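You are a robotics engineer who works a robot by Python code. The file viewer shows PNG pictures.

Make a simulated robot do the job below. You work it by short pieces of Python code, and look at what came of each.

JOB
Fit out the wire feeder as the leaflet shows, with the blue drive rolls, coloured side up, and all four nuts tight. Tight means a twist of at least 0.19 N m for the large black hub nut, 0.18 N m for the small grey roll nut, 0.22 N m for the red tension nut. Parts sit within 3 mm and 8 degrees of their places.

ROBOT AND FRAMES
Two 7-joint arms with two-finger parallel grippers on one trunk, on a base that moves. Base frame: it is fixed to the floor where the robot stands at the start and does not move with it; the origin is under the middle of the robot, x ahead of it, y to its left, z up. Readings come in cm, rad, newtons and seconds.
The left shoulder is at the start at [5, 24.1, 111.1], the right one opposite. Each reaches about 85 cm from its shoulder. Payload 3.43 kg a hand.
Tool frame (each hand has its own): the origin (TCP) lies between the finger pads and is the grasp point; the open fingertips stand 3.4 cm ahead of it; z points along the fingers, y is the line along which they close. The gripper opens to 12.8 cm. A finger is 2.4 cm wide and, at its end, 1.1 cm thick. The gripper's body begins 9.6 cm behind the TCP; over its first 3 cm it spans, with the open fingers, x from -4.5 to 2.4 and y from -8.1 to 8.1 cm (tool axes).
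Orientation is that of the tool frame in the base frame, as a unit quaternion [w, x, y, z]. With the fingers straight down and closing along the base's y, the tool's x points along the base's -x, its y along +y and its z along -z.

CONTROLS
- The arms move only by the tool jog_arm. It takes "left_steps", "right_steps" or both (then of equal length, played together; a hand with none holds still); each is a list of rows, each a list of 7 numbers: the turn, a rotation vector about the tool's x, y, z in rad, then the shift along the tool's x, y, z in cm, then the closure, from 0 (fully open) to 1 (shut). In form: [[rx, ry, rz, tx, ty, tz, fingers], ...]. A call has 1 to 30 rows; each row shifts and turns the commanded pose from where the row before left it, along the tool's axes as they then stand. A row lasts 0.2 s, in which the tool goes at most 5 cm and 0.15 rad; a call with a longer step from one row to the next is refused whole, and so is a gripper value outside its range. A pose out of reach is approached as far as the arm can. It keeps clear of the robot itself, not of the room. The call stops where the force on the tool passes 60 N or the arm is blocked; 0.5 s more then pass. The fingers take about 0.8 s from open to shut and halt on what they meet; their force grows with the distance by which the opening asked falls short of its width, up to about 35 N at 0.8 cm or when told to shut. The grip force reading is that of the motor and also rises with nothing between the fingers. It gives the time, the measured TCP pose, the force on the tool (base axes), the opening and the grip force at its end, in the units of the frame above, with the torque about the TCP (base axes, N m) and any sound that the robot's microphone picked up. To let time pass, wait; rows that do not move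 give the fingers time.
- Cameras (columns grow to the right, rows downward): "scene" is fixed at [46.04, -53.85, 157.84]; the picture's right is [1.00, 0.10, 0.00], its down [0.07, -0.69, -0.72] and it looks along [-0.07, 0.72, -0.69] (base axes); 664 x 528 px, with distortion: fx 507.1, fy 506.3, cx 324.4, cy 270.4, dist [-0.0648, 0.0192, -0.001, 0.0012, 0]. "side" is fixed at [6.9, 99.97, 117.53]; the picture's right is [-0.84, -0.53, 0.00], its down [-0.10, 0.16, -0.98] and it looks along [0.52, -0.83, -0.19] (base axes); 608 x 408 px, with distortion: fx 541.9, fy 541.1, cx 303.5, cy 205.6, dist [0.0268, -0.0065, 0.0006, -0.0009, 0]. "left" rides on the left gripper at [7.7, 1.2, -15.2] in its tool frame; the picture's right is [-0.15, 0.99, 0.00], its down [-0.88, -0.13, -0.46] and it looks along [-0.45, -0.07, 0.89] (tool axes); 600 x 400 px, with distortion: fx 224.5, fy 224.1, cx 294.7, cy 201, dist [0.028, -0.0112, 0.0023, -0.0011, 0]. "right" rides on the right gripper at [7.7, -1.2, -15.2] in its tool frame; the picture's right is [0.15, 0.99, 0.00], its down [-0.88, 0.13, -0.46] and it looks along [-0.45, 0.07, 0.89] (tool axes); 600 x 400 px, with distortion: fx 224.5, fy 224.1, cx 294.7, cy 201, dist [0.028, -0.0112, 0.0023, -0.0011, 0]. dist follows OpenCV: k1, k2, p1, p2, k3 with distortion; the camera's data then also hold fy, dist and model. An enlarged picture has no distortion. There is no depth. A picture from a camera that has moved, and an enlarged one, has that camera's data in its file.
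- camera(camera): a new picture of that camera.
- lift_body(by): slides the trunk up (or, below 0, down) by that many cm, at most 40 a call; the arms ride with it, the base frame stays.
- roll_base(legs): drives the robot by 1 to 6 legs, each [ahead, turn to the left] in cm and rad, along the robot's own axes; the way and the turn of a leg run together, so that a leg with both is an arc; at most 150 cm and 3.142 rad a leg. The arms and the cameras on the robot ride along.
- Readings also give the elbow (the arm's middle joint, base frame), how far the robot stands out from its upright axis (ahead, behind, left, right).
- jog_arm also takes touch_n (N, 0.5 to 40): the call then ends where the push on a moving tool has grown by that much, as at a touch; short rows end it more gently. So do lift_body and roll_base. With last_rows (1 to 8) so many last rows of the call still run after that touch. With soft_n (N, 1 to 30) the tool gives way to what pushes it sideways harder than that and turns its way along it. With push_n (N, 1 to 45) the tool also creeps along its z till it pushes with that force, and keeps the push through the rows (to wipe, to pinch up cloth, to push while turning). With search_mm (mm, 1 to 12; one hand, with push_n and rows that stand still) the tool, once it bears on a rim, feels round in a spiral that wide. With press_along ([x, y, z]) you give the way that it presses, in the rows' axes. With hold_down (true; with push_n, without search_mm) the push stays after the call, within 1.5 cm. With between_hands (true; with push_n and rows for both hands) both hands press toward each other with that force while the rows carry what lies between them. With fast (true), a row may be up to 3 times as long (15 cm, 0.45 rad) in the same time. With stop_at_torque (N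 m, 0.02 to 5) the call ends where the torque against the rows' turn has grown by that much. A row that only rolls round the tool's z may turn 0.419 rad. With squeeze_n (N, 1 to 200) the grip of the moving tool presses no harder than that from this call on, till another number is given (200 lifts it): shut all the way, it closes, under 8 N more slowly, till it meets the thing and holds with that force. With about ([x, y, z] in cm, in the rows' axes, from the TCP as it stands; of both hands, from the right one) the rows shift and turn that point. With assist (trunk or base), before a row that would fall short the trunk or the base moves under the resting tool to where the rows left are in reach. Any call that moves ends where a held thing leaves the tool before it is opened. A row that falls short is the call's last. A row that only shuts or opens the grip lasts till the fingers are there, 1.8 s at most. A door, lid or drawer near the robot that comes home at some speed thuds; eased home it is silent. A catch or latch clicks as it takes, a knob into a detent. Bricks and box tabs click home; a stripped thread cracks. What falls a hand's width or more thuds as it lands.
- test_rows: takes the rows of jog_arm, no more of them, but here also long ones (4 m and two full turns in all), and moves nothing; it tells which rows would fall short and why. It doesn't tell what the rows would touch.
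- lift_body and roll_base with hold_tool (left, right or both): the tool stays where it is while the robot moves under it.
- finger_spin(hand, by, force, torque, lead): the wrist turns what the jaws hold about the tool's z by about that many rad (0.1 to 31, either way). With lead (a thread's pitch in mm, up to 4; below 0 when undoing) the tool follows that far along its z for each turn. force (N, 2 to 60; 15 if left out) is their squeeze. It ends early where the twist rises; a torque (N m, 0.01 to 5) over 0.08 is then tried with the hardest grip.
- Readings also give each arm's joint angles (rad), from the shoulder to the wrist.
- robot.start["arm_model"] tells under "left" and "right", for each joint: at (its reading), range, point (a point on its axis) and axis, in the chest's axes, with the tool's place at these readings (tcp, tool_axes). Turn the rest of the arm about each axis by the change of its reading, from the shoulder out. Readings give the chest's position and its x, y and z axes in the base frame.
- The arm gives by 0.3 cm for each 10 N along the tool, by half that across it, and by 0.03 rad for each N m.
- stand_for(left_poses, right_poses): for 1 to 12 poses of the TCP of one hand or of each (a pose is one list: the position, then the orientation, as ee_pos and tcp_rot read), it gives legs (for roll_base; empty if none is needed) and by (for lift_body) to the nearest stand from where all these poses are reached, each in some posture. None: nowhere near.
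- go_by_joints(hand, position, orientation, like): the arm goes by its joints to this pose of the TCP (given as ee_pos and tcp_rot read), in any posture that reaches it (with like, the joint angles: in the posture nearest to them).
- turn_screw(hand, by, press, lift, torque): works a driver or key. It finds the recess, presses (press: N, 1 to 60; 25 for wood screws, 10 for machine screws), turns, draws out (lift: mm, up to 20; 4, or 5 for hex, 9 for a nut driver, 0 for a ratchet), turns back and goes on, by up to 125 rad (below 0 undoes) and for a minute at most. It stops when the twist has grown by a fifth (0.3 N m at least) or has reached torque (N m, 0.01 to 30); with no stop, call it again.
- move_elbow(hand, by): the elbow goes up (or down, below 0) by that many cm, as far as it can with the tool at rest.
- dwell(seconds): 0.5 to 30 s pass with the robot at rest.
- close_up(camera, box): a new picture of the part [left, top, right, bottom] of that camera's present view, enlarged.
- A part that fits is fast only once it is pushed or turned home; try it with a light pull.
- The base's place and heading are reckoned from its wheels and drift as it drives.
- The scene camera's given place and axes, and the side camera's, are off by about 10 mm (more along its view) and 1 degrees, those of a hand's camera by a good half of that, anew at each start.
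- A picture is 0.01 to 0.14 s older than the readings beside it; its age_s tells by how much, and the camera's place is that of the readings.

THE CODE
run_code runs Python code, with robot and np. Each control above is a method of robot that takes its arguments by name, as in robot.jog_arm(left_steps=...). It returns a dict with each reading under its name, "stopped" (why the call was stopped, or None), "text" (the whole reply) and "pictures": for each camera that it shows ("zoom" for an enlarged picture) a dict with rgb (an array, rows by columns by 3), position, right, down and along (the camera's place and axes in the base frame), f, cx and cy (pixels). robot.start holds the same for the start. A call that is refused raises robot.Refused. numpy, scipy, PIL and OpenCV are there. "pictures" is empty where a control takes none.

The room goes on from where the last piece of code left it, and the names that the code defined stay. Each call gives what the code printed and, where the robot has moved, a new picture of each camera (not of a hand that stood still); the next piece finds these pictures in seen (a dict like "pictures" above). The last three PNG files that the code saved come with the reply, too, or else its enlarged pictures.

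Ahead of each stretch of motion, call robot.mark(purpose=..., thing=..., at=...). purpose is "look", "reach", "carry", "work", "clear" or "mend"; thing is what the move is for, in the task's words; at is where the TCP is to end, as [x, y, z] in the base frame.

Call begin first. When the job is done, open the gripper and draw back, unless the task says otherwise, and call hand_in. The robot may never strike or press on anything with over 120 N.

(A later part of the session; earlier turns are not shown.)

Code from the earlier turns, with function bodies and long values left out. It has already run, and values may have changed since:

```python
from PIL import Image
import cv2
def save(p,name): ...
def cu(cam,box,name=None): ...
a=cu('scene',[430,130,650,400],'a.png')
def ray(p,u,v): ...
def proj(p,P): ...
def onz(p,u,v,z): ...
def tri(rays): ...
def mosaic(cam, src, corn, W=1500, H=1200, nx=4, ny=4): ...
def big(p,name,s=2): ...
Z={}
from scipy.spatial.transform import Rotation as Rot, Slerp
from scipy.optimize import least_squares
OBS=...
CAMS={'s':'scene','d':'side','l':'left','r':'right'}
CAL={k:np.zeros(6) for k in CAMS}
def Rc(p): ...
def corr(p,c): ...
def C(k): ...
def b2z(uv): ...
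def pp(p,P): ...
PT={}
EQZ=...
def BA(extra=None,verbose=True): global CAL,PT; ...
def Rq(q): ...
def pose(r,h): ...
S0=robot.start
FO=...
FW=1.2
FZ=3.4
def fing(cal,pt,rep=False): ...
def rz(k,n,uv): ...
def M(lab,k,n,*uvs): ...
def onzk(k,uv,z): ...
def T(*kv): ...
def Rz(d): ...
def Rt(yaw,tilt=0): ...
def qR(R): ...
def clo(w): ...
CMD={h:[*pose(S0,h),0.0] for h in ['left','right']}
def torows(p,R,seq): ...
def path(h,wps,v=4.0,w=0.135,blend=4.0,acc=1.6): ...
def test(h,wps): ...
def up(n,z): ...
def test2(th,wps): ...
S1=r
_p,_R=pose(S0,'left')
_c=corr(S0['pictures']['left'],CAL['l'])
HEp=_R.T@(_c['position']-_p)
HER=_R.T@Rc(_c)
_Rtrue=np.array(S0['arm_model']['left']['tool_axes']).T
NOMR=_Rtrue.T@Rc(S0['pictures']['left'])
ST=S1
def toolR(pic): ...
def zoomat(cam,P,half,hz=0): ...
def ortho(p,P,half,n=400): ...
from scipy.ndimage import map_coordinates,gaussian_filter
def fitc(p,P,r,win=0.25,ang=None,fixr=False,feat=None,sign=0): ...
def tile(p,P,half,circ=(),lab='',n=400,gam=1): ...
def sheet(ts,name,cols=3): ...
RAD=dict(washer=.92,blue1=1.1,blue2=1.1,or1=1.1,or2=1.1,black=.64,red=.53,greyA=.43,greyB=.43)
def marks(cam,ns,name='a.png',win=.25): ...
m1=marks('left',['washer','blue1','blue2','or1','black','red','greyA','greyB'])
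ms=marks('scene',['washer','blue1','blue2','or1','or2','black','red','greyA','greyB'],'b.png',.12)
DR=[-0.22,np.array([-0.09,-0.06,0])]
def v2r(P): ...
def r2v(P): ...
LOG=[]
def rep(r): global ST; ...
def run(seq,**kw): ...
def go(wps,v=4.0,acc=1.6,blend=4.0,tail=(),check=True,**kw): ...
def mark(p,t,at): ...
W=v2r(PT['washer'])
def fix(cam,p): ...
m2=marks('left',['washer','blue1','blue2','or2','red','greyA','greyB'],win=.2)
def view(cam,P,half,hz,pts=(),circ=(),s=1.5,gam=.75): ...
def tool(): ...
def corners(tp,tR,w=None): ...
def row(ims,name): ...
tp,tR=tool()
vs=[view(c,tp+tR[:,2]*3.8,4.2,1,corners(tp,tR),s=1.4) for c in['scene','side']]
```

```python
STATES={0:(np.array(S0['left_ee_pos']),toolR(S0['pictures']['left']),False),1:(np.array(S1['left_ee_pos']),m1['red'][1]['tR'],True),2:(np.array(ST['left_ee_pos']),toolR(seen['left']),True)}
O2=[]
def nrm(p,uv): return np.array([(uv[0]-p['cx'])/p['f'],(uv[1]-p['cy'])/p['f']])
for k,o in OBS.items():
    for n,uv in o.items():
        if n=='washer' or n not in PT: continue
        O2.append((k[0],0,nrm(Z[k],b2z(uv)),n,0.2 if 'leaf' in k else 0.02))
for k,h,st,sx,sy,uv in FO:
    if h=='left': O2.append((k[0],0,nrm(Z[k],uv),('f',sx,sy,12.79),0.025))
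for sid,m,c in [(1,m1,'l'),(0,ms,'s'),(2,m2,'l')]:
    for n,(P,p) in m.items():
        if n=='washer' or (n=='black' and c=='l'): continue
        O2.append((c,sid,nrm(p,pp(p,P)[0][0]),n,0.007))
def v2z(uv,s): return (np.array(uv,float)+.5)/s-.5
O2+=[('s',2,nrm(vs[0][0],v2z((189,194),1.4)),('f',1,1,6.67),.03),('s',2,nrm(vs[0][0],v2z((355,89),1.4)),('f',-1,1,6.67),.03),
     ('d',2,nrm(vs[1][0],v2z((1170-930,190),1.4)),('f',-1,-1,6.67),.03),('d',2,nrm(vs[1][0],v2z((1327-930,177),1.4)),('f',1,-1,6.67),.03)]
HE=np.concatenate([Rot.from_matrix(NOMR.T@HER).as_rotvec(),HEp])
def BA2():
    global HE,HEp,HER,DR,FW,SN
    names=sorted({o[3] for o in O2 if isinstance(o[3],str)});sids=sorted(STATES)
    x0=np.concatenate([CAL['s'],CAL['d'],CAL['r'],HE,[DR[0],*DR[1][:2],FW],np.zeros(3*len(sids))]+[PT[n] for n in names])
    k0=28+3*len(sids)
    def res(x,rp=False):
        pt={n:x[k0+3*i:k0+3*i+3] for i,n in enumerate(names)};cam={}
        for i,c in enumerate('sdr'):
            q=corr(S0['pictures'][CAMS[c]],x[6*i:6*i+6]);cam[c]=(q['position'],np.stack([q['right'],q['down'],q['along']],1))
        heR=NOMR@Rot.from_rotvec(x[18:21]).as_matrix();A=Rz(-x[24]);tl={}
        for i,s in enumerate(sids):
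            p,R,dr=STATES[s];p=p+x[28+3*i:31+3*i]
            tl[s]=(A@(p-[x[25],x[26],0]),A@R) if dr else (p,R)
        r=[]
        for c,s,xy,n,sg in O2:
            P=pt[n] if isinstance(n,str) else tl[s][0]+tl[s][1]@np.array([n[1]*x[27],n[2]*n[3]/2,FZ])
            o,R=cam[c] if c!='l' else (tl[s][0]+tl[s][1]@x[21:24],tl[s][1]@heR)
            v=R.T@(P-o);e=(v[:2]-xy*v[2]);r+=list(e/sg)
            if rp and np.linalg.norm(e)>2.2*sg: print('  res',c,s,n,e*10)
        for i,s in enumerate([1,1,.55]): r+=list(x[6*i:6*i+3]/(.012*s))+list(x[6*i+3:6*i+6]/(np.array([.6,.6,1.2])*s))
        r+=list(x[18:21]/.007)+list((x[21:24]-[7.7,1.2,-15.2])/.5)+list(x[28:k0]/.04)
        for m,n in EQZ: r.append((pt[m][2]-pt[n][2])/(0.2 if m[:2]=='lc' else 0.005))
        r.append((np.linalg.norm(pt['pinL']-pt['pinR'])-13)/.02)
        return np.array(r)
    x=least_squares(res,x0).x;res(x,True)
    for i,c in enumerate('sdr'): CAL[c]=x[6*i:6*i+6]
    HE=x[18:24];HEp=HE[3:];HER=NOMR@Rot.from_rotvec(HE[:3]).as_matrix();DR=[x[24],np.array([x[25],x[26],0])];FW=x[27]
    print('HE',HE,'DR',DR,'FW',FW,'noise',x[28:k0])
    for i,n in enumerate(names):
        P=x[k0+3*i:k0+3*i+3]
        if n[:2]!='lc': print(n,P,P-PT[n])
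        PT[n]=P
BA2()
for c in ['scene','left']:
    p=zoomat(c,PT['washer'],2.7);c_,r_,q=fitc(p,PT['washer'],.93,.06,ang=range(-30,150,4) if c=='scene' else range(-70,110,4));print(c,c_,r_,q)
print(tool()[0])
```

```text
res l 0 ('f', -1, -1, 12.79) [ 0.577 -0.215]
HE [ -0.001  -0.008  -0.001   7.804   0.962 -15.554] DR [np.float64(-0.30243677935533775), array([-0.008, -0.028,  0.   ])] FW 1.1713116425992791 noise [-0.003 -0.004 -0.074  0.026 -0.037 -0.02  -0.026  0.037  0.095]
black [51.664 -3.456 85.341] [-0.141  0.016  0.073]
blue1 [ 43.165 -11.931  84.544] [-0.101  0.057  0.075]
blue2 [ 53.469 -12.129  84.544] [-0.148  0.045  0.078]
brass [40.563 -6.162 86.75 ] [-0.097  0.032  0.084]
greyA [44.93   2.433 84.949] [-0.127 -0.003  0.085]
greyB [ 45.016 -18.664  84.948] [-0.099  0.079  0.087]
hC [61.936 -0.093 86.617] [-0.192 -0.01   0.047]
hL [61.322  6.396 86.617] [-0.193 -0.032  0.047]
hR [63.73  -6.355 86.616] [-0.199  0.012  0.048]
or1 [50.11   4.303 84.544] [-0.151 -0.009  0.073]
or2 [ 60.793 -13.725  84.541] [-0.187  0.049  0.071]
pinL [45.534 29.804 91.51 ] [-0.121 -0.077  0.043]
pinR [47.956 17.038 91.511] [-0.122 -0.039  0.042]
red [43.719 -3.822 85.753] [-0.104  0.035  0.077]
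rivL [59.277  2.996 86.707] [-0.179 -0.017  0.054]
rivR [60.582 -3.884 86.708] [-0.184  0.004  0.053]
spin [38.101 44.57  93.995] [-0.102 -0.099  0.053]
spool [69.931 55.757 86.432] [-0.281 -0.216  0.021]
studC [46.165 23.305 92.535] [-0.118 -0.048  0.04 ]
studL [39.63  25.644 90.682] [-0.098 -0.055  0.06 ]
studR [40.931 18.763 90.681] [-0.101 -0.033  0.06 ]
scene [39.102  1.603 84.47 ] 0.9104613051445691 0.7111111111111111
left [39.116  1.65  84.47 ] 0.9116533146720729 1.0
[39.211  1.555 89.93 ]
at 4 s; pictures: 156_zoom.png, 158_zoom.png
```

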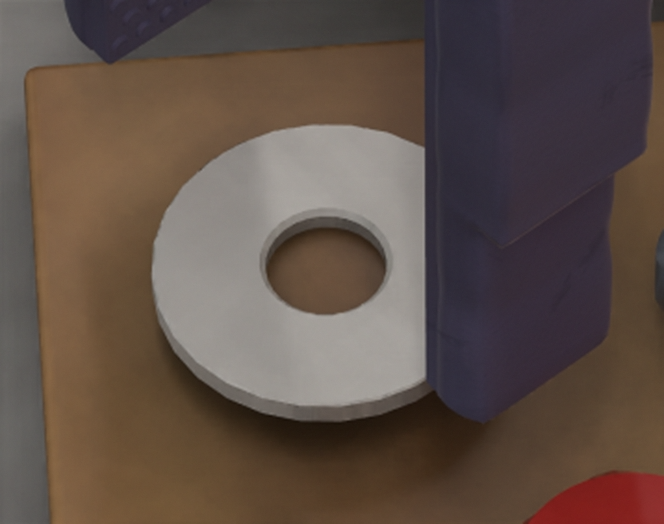

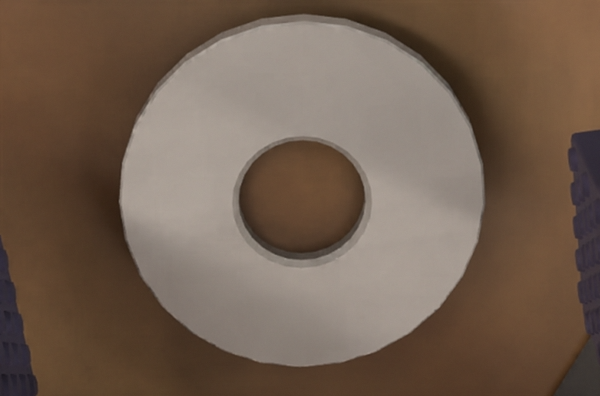

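```python
PT['washer']=np.array([39.09,1.645,84.53])
CMD['left'][0]=CMD['left'][0]+[0.07,-0.09,0.0]
W=v2r(PT['washer'])
r=go([(up(W,87.22),Rt(45),clo(6.0))],v=2,acc=1,tail=[1,1],squeeze_n=20)
tp,tR=tool()
vs=[view(c,tp+tR[:,2]*3,3.4,1,corners(tp,tR),s=1) for c in['scene','side','left']]
row([v[1] for v in vs],'b.png')
```

```text
t 6.7 stop: None | pos [39.03  1.49 87.31] err [-0.06   0.079  0.09 ] roterr(deg) [ 0.044 -0.106 -0.078] 
  F [0.6, -0.1, -0.1] T [0.02, 0.01, -0.03] w 4.69 gf 20.6 q [1.806, 0.668, -1.843, 2.107, -1.475, 1.374, -0.649] chest [0.1, -0.02, 111.08]
  > left joints allow a turn about the tool's z of: [2.269, -3.665]
at 7 s; pictures: scene, left, side, b.png
```

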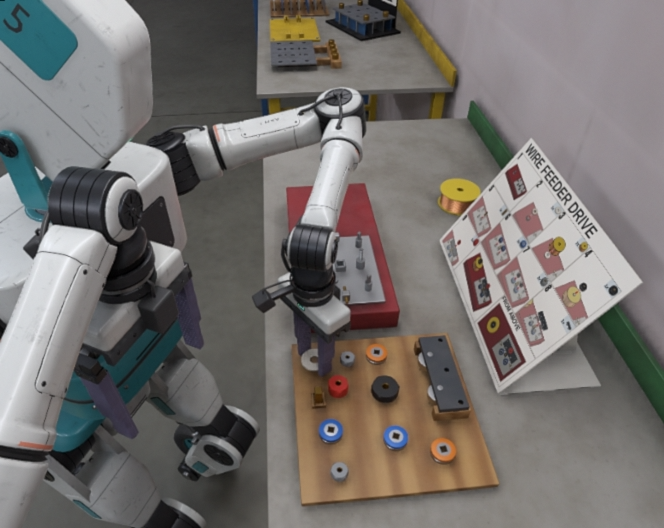

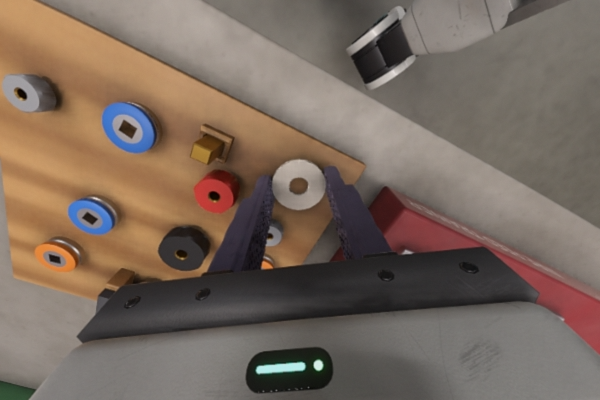

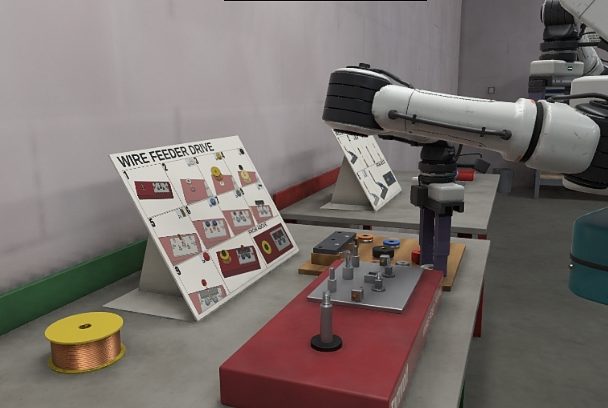

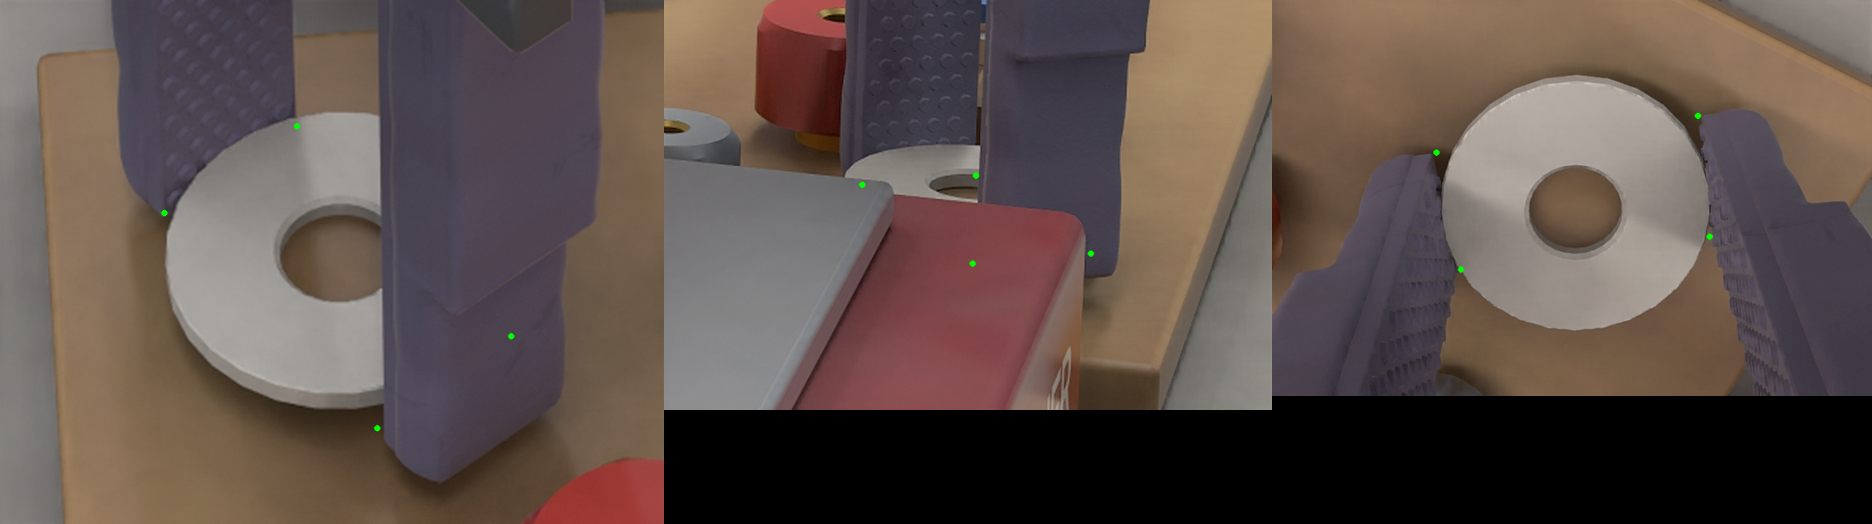

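```python
SP=v2r(PT['spin'])
mark('carry','white washer',up(SP,90.6))
r=go([(up(W,98.5),Rt(50),1),(up(SP-[0,3,0],99.8),Rt(98),1),(up(SP,97.9),Rt(100),1)],blend=5)
tp,tR=tool();wc=tp+tR@[0,0,2.75]
vs=[view(c,tp+tR[:,2]*3.6,3.2,1.5,[PT['spin']],[(wc,.92),(wc,2.38)],s=1) for c in['scene','side','left']]
row([v[1] for v in vs],'b.png')
```

```text
t 10.6 stop: None | pos [38.41 44.37 97.77] err [ 0.083  0.029 -0.13 ] roterr(deg) [-0.088  0.074 -0.022] 
  F [-0.2, -0.6, -0.1] T [-0.01, -0.02, 0.02] w 4.69 gf 20.5 q [1.6, 1.969, -1.243, 1.997, -1.428, 1.899, -1.038] chest [0.1, -0.02, 111.17]
  > left joints allow a turn about the tool's z of: [1.92, -4.014]
at 11 s; pictures: scene, left, side, b.png
```

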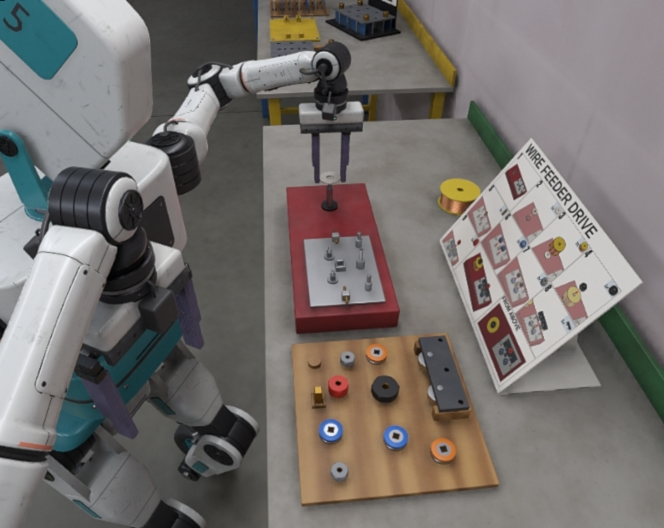

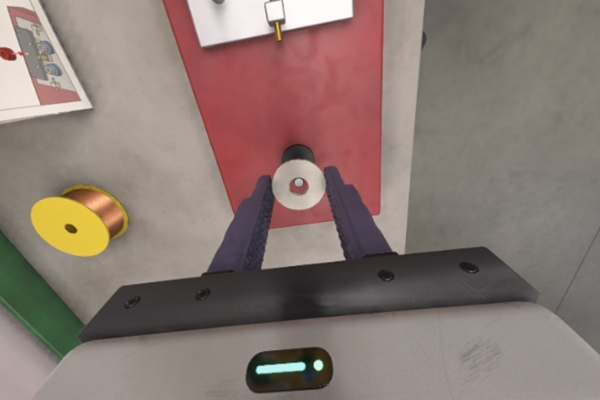

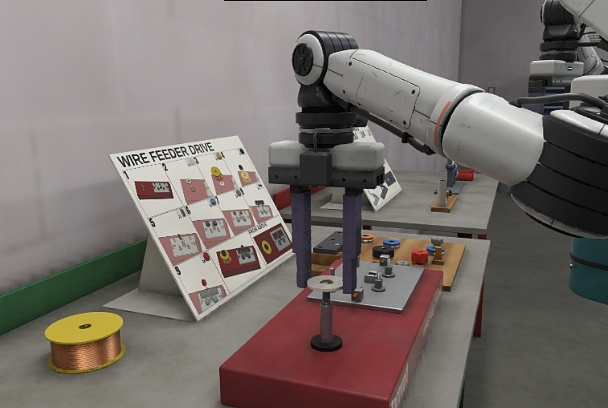

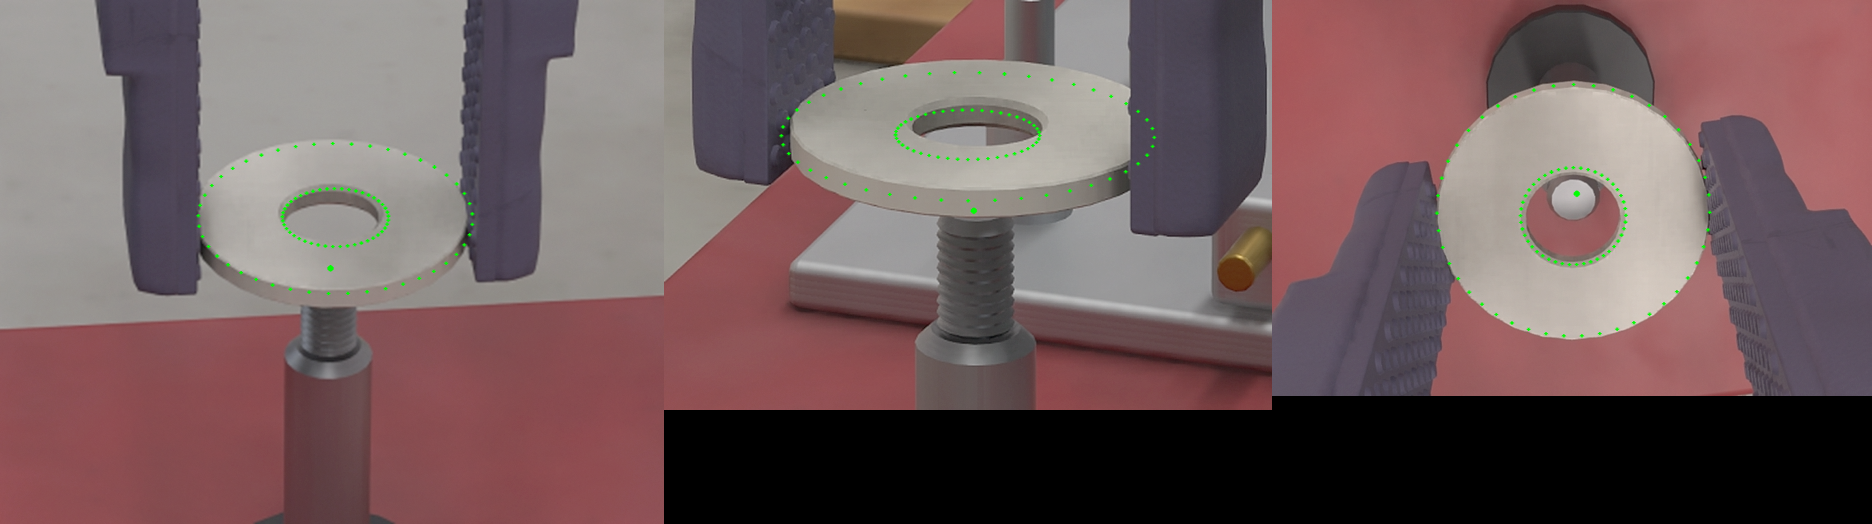

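```python
def triv(*pv): return tri([ray(p,*uv) for p,uv in pv])
P,e=triv((vs[0][0],(331.5,213)),(vs[1][0],(977-664,121)));print(P,e,P-PT['spin'],P-wc)
print('spin in hand cam',onz(vs[2][0],1573.5-1272,201,PT['spin'][2])-PT['spin'])
def addstate():
    sid=max(STATES)+1;STATES[sid]=(np.array(ST['left_ee_pos']),toolR(robot.camera(camera='left')['pictures']['left']),True);return sid
def addobs(c,sid,p,P,n,sg=.01): O2.append((c,sid,nrm(p,pp(p,P)[0][0]),n,sg))
sid=addstate();O2.append(('l',sid,nrm(vs[2][0],(1573.5-1272,201)),'spin',.015))
ts=[];rs=[]
for c in ['left','scene','side']:
    p=zoomat(c,PT['spool'],5.5);c_,r_,q=fitc(p,PT['spool'],.9,.2);print(c,c_,r_,q);ts.append(tile(p,PT['spool'],1.6,[(c_,r_)],c))
    ts.append(tile(p,PT['spool'],5.5,[(PT['spool'],4.95)],c));rs.append(p)
sheet(ts,'a.png',4)
```

```text
[38.116 44.47  95.17 ] [0.01, 0.01] [ 0.016 -0.101  1.175] [-0.061 -0.128  0.15 ]
spin in hand cam [0.046 0.154 0.   ]
left [69.905 55.86  86.432] 0.8109048880204971 1.0
scene [69.925 55.64  86.432] 0.8090731203338507 0.9555555555555556
side [69.851 55.842 86.432] 0.7859784637484544 0.6222222222222222
at 11 s; pictures: a.png
```

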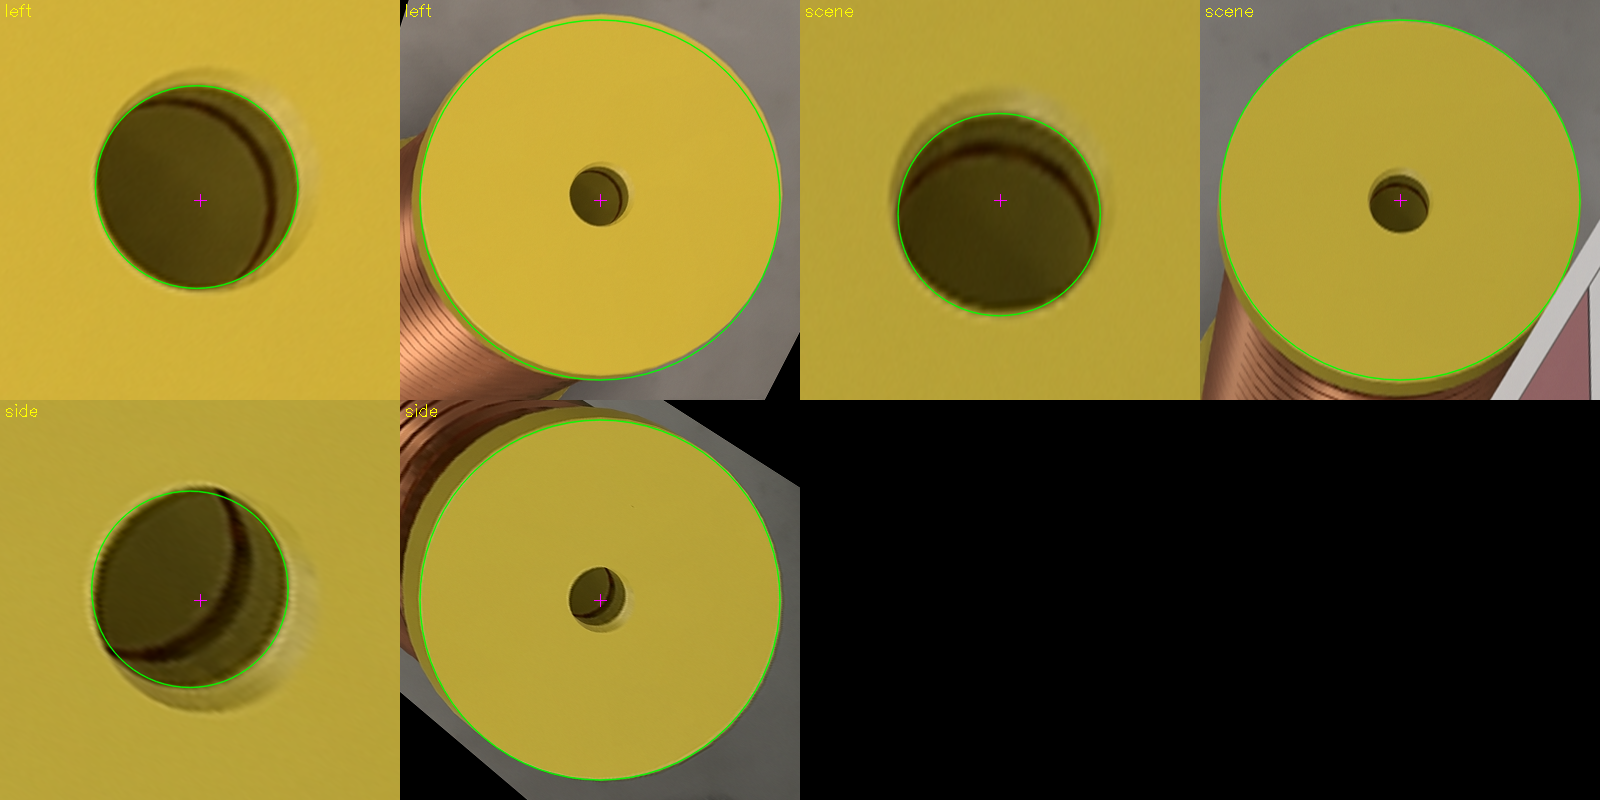

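```python
c0=CMD['left'][0]+[-0.016,0.10,0]
r=go([(c0-[0,0,1.5],None,None),(c0-[0,0,7.3],None,None)],v=1.0,acc=.5,blend=.5,touch_n=8)
tp,tR=tool();wc=up('spin',87.87)
vs=[view(c,wc,3.2,1.5,[PT['spin']],[(wc,.92),(wc,2.38)],s=1) for c in['scene','side','left']]
row([v[1] for v in vs],'b.png')
```

```text
t 14.1 stop: None | pos [38.21 44.63 90.59] err [-0.101  0.189 -0.01 ] roterr(deg) [-0.014  0.161 -0.022] 
  F [0.1, -0.6, -0.4] T [0.01, 0.0, -0.02] w 4.69 gf 20.0 q [1.395, 2.039, -1.361, 2.051, -1.475, 1.581, -1.068] chest [0.06, 0.0, 111.21]
  > left joints allow a turn about the tool's z of: [1.92, -4.014]
at 14 s; pictures: scene, left, side, b.png
```

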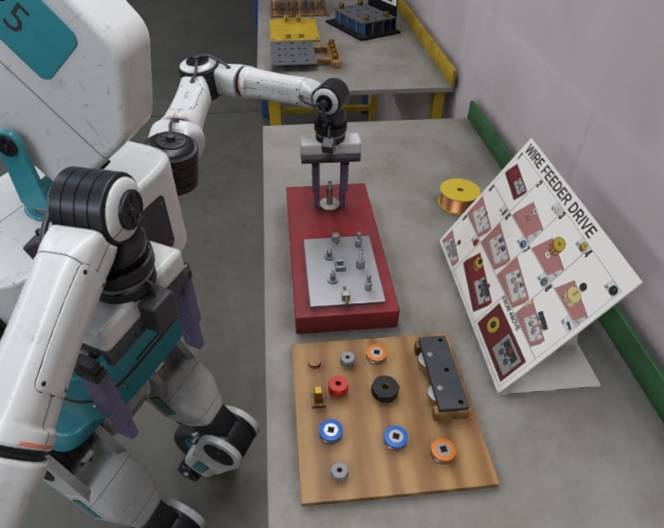

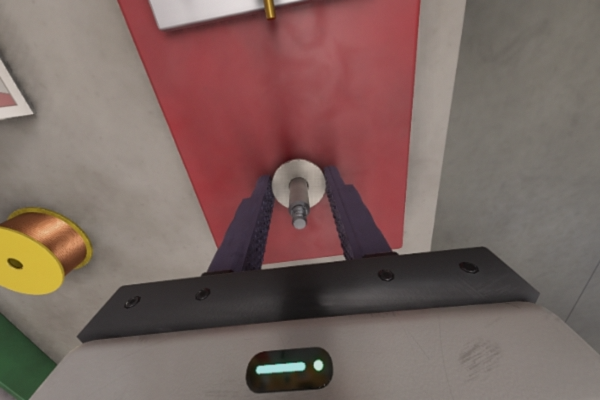

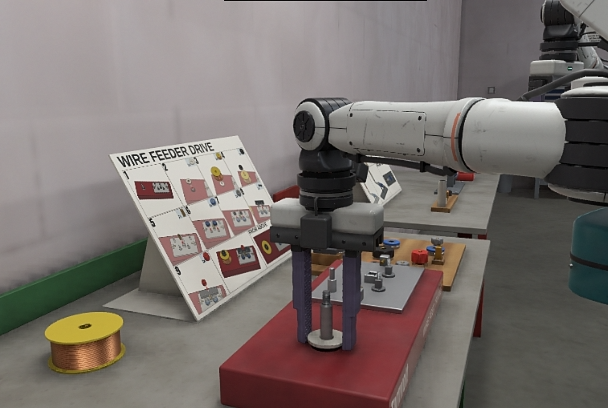

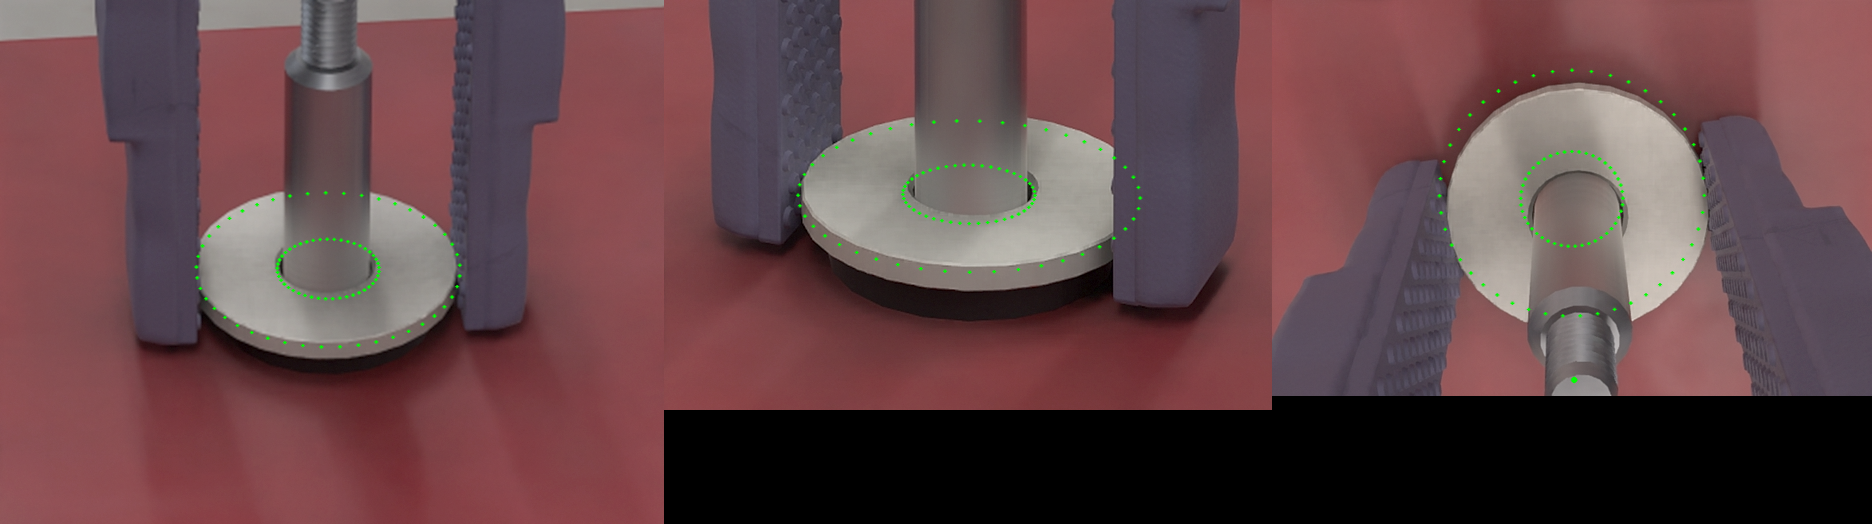

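```python
SPL=v2r(PT['spool'])-[0,0,0.15]
for t in [14,17,20,23]:
  for yaw,t2 in [(40,-t),(200,t)]:
    R=Rt(yaw,t2);g=SPL-1.0*R[:,2]
    print(yaw,t2,test('left',[(up(SP,99),Rt(100)),(g+[0,0,6],R),(g,R),(g+[-4,-2,14],R),(up(SP,99.5)-R[:,2],R),(up(SP,92.2)-R[:,2],R)])[:140])
```

```text
40 -14 left hand would fall short: row 2, 3 (row 2: the arm is stretched; short by 0.6 cm and 0.017 rad; another posture of the arm reaches the las
200 14 left hand would fall short: row 2, 3 (row 2: joint 4 at its end (1 is at the shoulder); short by 0.7 cm and 0.035 rad; another posture of th
40 -17 every row is in reach
200 17 every row is in reach
40 -20 every row is in reach
200 20 every row is in reach
40 -23 every row is in reach
200 23 every row is in reach
at 14 s; pictures: scene, side
```

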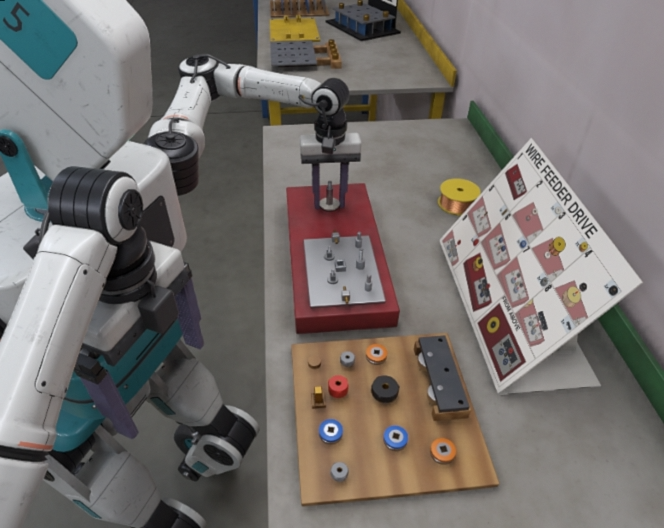

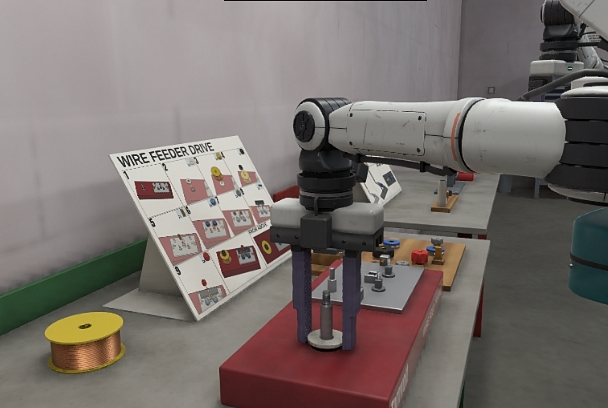

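```python
USE_CMD=True
def fix(cam,p):
    if cam=='scene': return corr(p,CAL['s'])
    if cam=='side': return corr(p,CAL['d'])
    if cam=='right': return corr(p,CAL['r'])
    R=Rz(-DR[0])@toolR(p);q=dict(p);tp=r2v(CMD['left'][0] if USE_CMD else ST['left_ee_pos']);q['position']=tp+R@HEp;q['right'],q['down'],q['along']=(R@HER).T;q['tp']=tp;q['tR']=R;return q
def hold(gs,**kw): return run([(CMD['left'][0],CMD['left'][1],g) for g in gs],**kw)
c0=CMD['left'][0]
mark('clear','white washer',up(c0,99))
hold([clo(6.2)],squeeze_n=200)
RS=Rt(40,-21);G=SPL-1.0*RS[:,2]
mark('reach','wire spool',G)
r=go([(up(c0,100),None,clo(9)),(G+[-3,-1,10],Rt(43,-20),0),(G+[0,0,2.5],RS,0)],blend=3)
tp,tR=tool()
vs=[view(c,PT['spool'],7.5,1.5,corners(tp,tR),[(PT['spool'],.9),(PT['spool'],4.95)],s=1) for c in['scene','side','left']]
row([v[1] for v in vs],'b.png')
```

```text
t 14.8 stop: None | pos [38.21 44.64 90.59] err [-0.101  0.199 -0.01 ] roterr(deg) [-0.014  0.161 -0.022] 
  F [-0.2, 0.0, -0.2] T [0.02, 0.03, 0.01] w 6.18 gf 0.0 q [1.395, 2.039, -1.361, 2.051, -1.475, 1.581, -1.068] chest [0.06, 0.0, 111.21]
  > left joints allow a turn about the tool's z of: [1.92, -4.014]
t 18.4 stop: None | pos [70.16 54.9  90.05] err [ 0.218 -0.229  0.335] roterr(deg) [-0.427 -0.627 -0.02 ] 
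  F [2.5, -2.7, 5.6] T [-0.6, -0.65, -0.1] w 12.78 gf 0.5 q [1.251, 1.096, -0.822, 0.7, -2.192, 1.417, -2.625] chest [-0.04, -0.11, 111.2]
  > left joints allow a turn about the tool's z of: [0.349, -5.76]
at 19 s; pictures: scene, left, side, b.png
```

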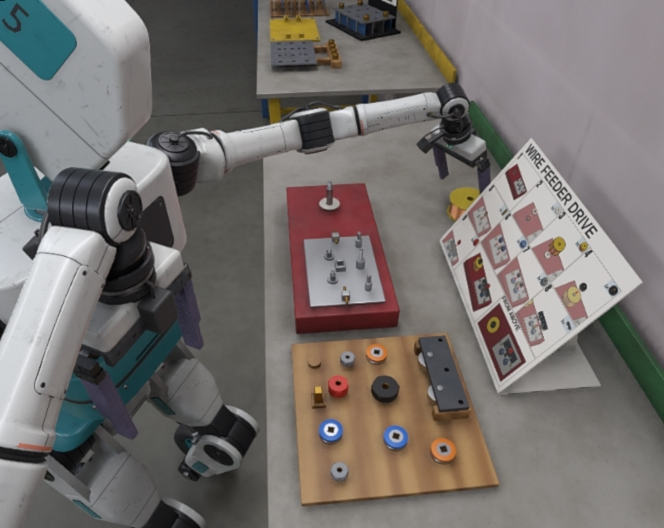

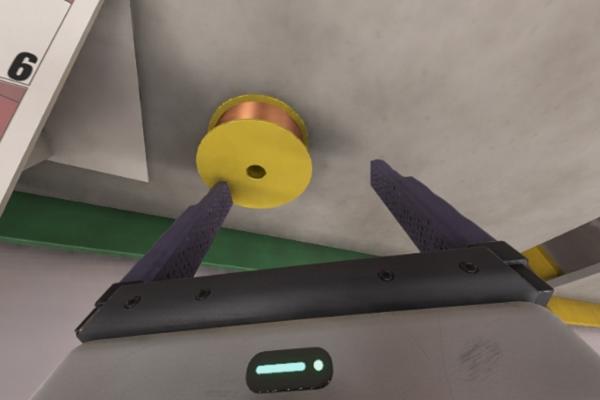

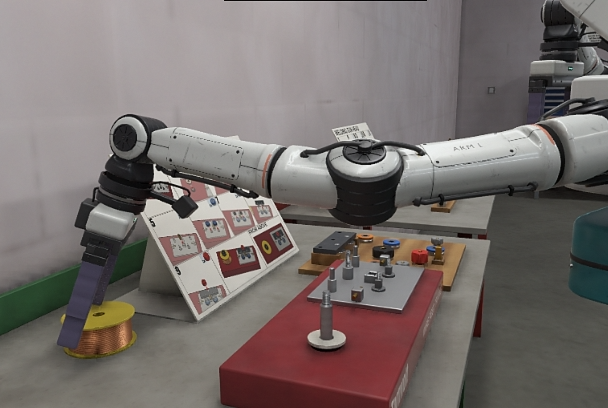

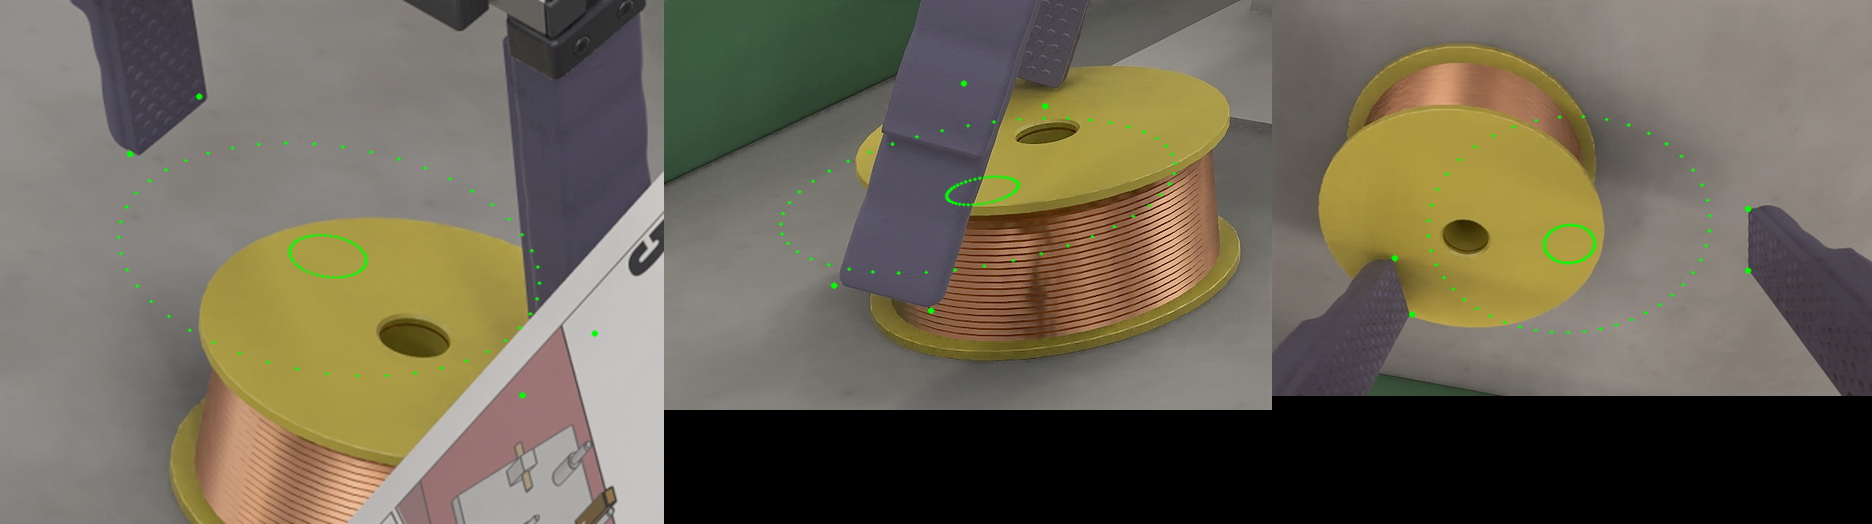

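```python
P,e=triv((vs[0][0],(413,335)),(vs[1][0],(1047-664,132)));print(P,e)
ts=[]
for c in ['scene','side']:
    p=zoomat(c,up(P,86.432),5.5);ts.append(tile(p,up(P,86.432),5.5,[(P,4.95),(P,.9)],c))
sheet(ts,'a.png',2)
a2=cu('scene',[430,130,650,400]);print('leaflet diff',np.abs(a2['rgb'][300:,300:].astype(float)-a['rgb'][300:,300:]).mean())
row([a['rgb'].astype(np.uint8),a2['rgb'].astype(np.uint8)],'b.png')
SPOOL2=up(P,86.432)
L=[PT[f'lc{i}'] for i in range(4)]
g=np.linspace(0,1,60);LP=np.array([(1-s)*((1-t)*L[0]+t*L[1])+s*((1-t)*L[3]+t*L[2]) for s in g for t in g])
from scipy.spatial import cKDTree
LT=cKDTree(LP)
def boxp(x,y,z): return np.stack(np.meshgrid(np.linspace(*x,5),np.linspace(*y,9),np.linspace(*z,7)),-1).reshape(-1,3)
def grip(w): 
    return np.vstack([boxp((-1.2,1.2),(-w/2-1.7,w/2+1.7),(-7,3.4)),boxp((-1.8,1.8),(-w/2-2,w/2+2),(-10.5,-6)),boxp((-2.8,2.8),(-7.6,7.6),(-16,-9.6)),boxp((-6,0),(-2.5,2.5),(-16,-9.6)),boxp((0,10.5),(-2,4),(-19,-13)),boxp((-5,5),(-5,5),(-28,-16))])
def clear(p,R,w): return LT.query(p+grip(w)@R.T)[0].min()
print('now',clear(*tool(),12.8))
for yaw,t in [(40,-21),(35,-22),(50,-23),(60,-25)]:
    R=Rt(yaw,t);g=SPOOL2-[0,0,.15]-R[:,2];print(yaw,t,[round(clear(g+[0,0,h],R,12),1) for h in(0,2,4,6)],test('left',[(v2r(g)+[0,0,4],R),(v2r(g),R)])[:100])
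```

```text
[71.552 52.425 86.534] [0.01, 0.01]
leaflet diff 3.3001046572475143
now 4.884983941736459
40 -21 [np.float64(1.3), np.float64(1.4), np.float64(1.7), np.float64(1.9)] every row is in reach
35 -22 [np.float64(1.4), np.float64(1.6), np.float64(1.8), np.float64(2.1)] every row is in reach
50 -23 [np.float64(0.5), np.float64(0.7), np.float64(1.0), np.float64(1.5)] every row is in reach
60 -25 [np.float64(0.2), np.float64(0.2), np.float64(0.4), np.float64(0.8)] every row is in reach
at 19 s; pictures: scene, side, a.png, b.png
```

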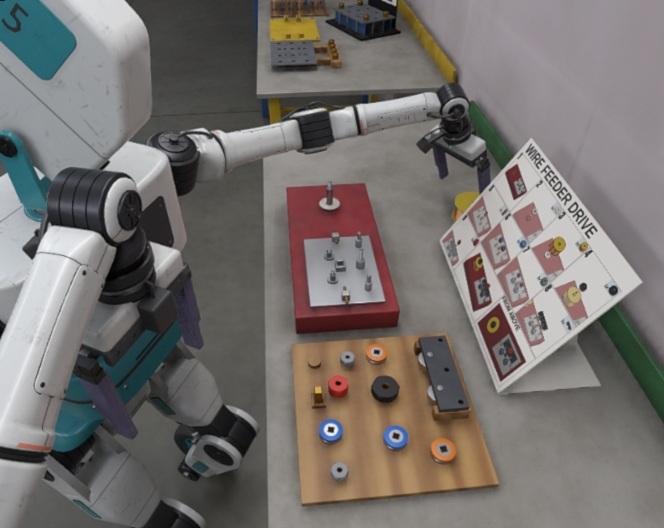

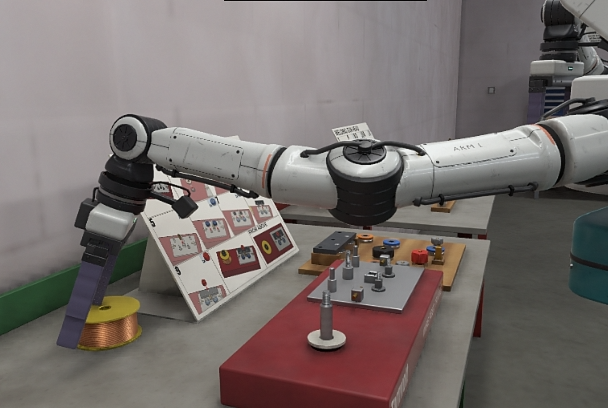

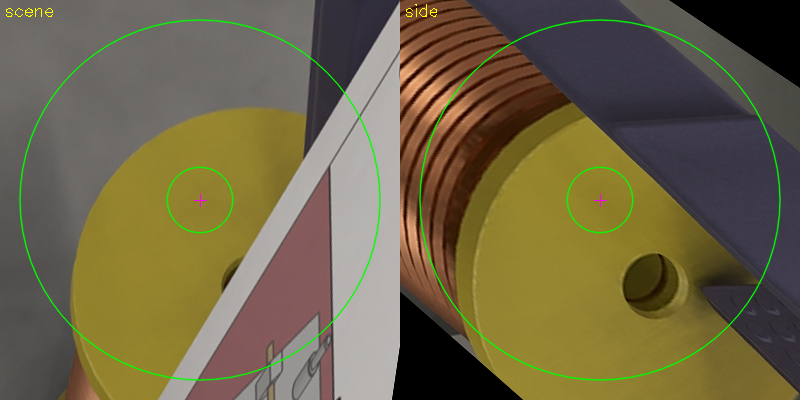

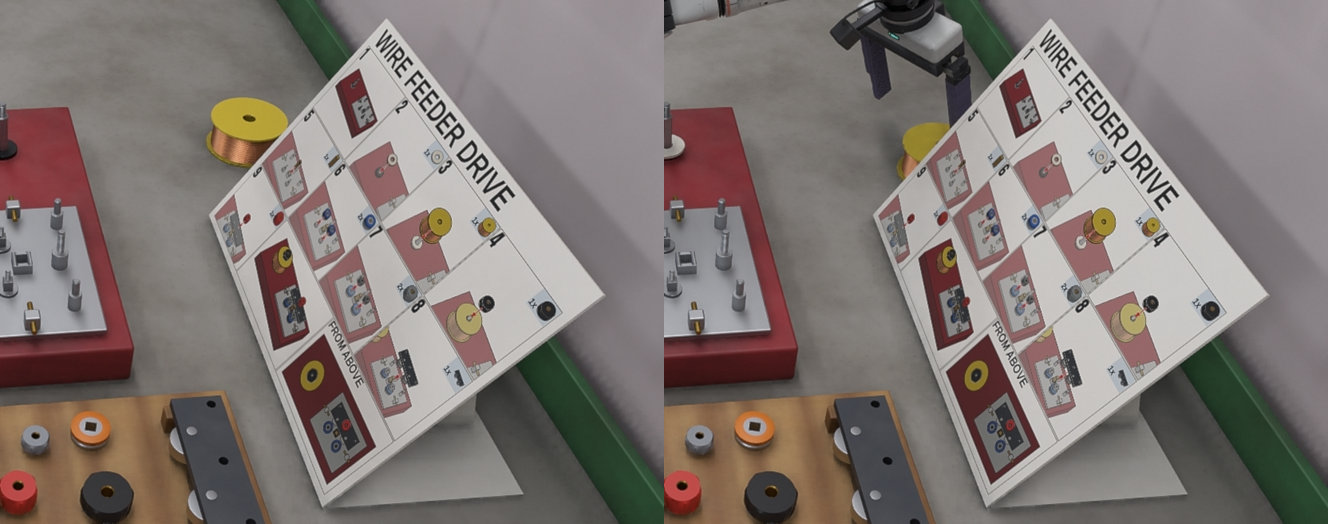

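```python
c0=CMD['left'][0]
mark('mend','wire spool',c0+[0,0,3])
r=go([(c0+[0,0,3],None,None)],v=2,acc=1.5,check=False)
tp,tR=tool()
vs=[view(c,[73.3,49.8,86.43],8.5,1.5,corners(tp,tR),s=1) for c in['scene','side','left']]
row([v[1] for v in vs],'b.png')
```

```text
t 20.0 stop: None | pos [69.97 55.21 92.83] err [0.028 0.081 0.115] roterr(deg) [ 0.179 -0.046  0.245] 
  F [-0.8, -0.5, 0.2] T [0.0, -0.01, -0.02] w 12.78 gf 0.1 q [1.328, 1.096, -0.84, 0.7, -2.227, 1.482, -2.641] chest [-0.08, 0.07, 111.14]
  > left joints allow a turn about the tool's z of: [0.349, -5.76]
at 20 s; pictures: scene, left, side, b.png
```

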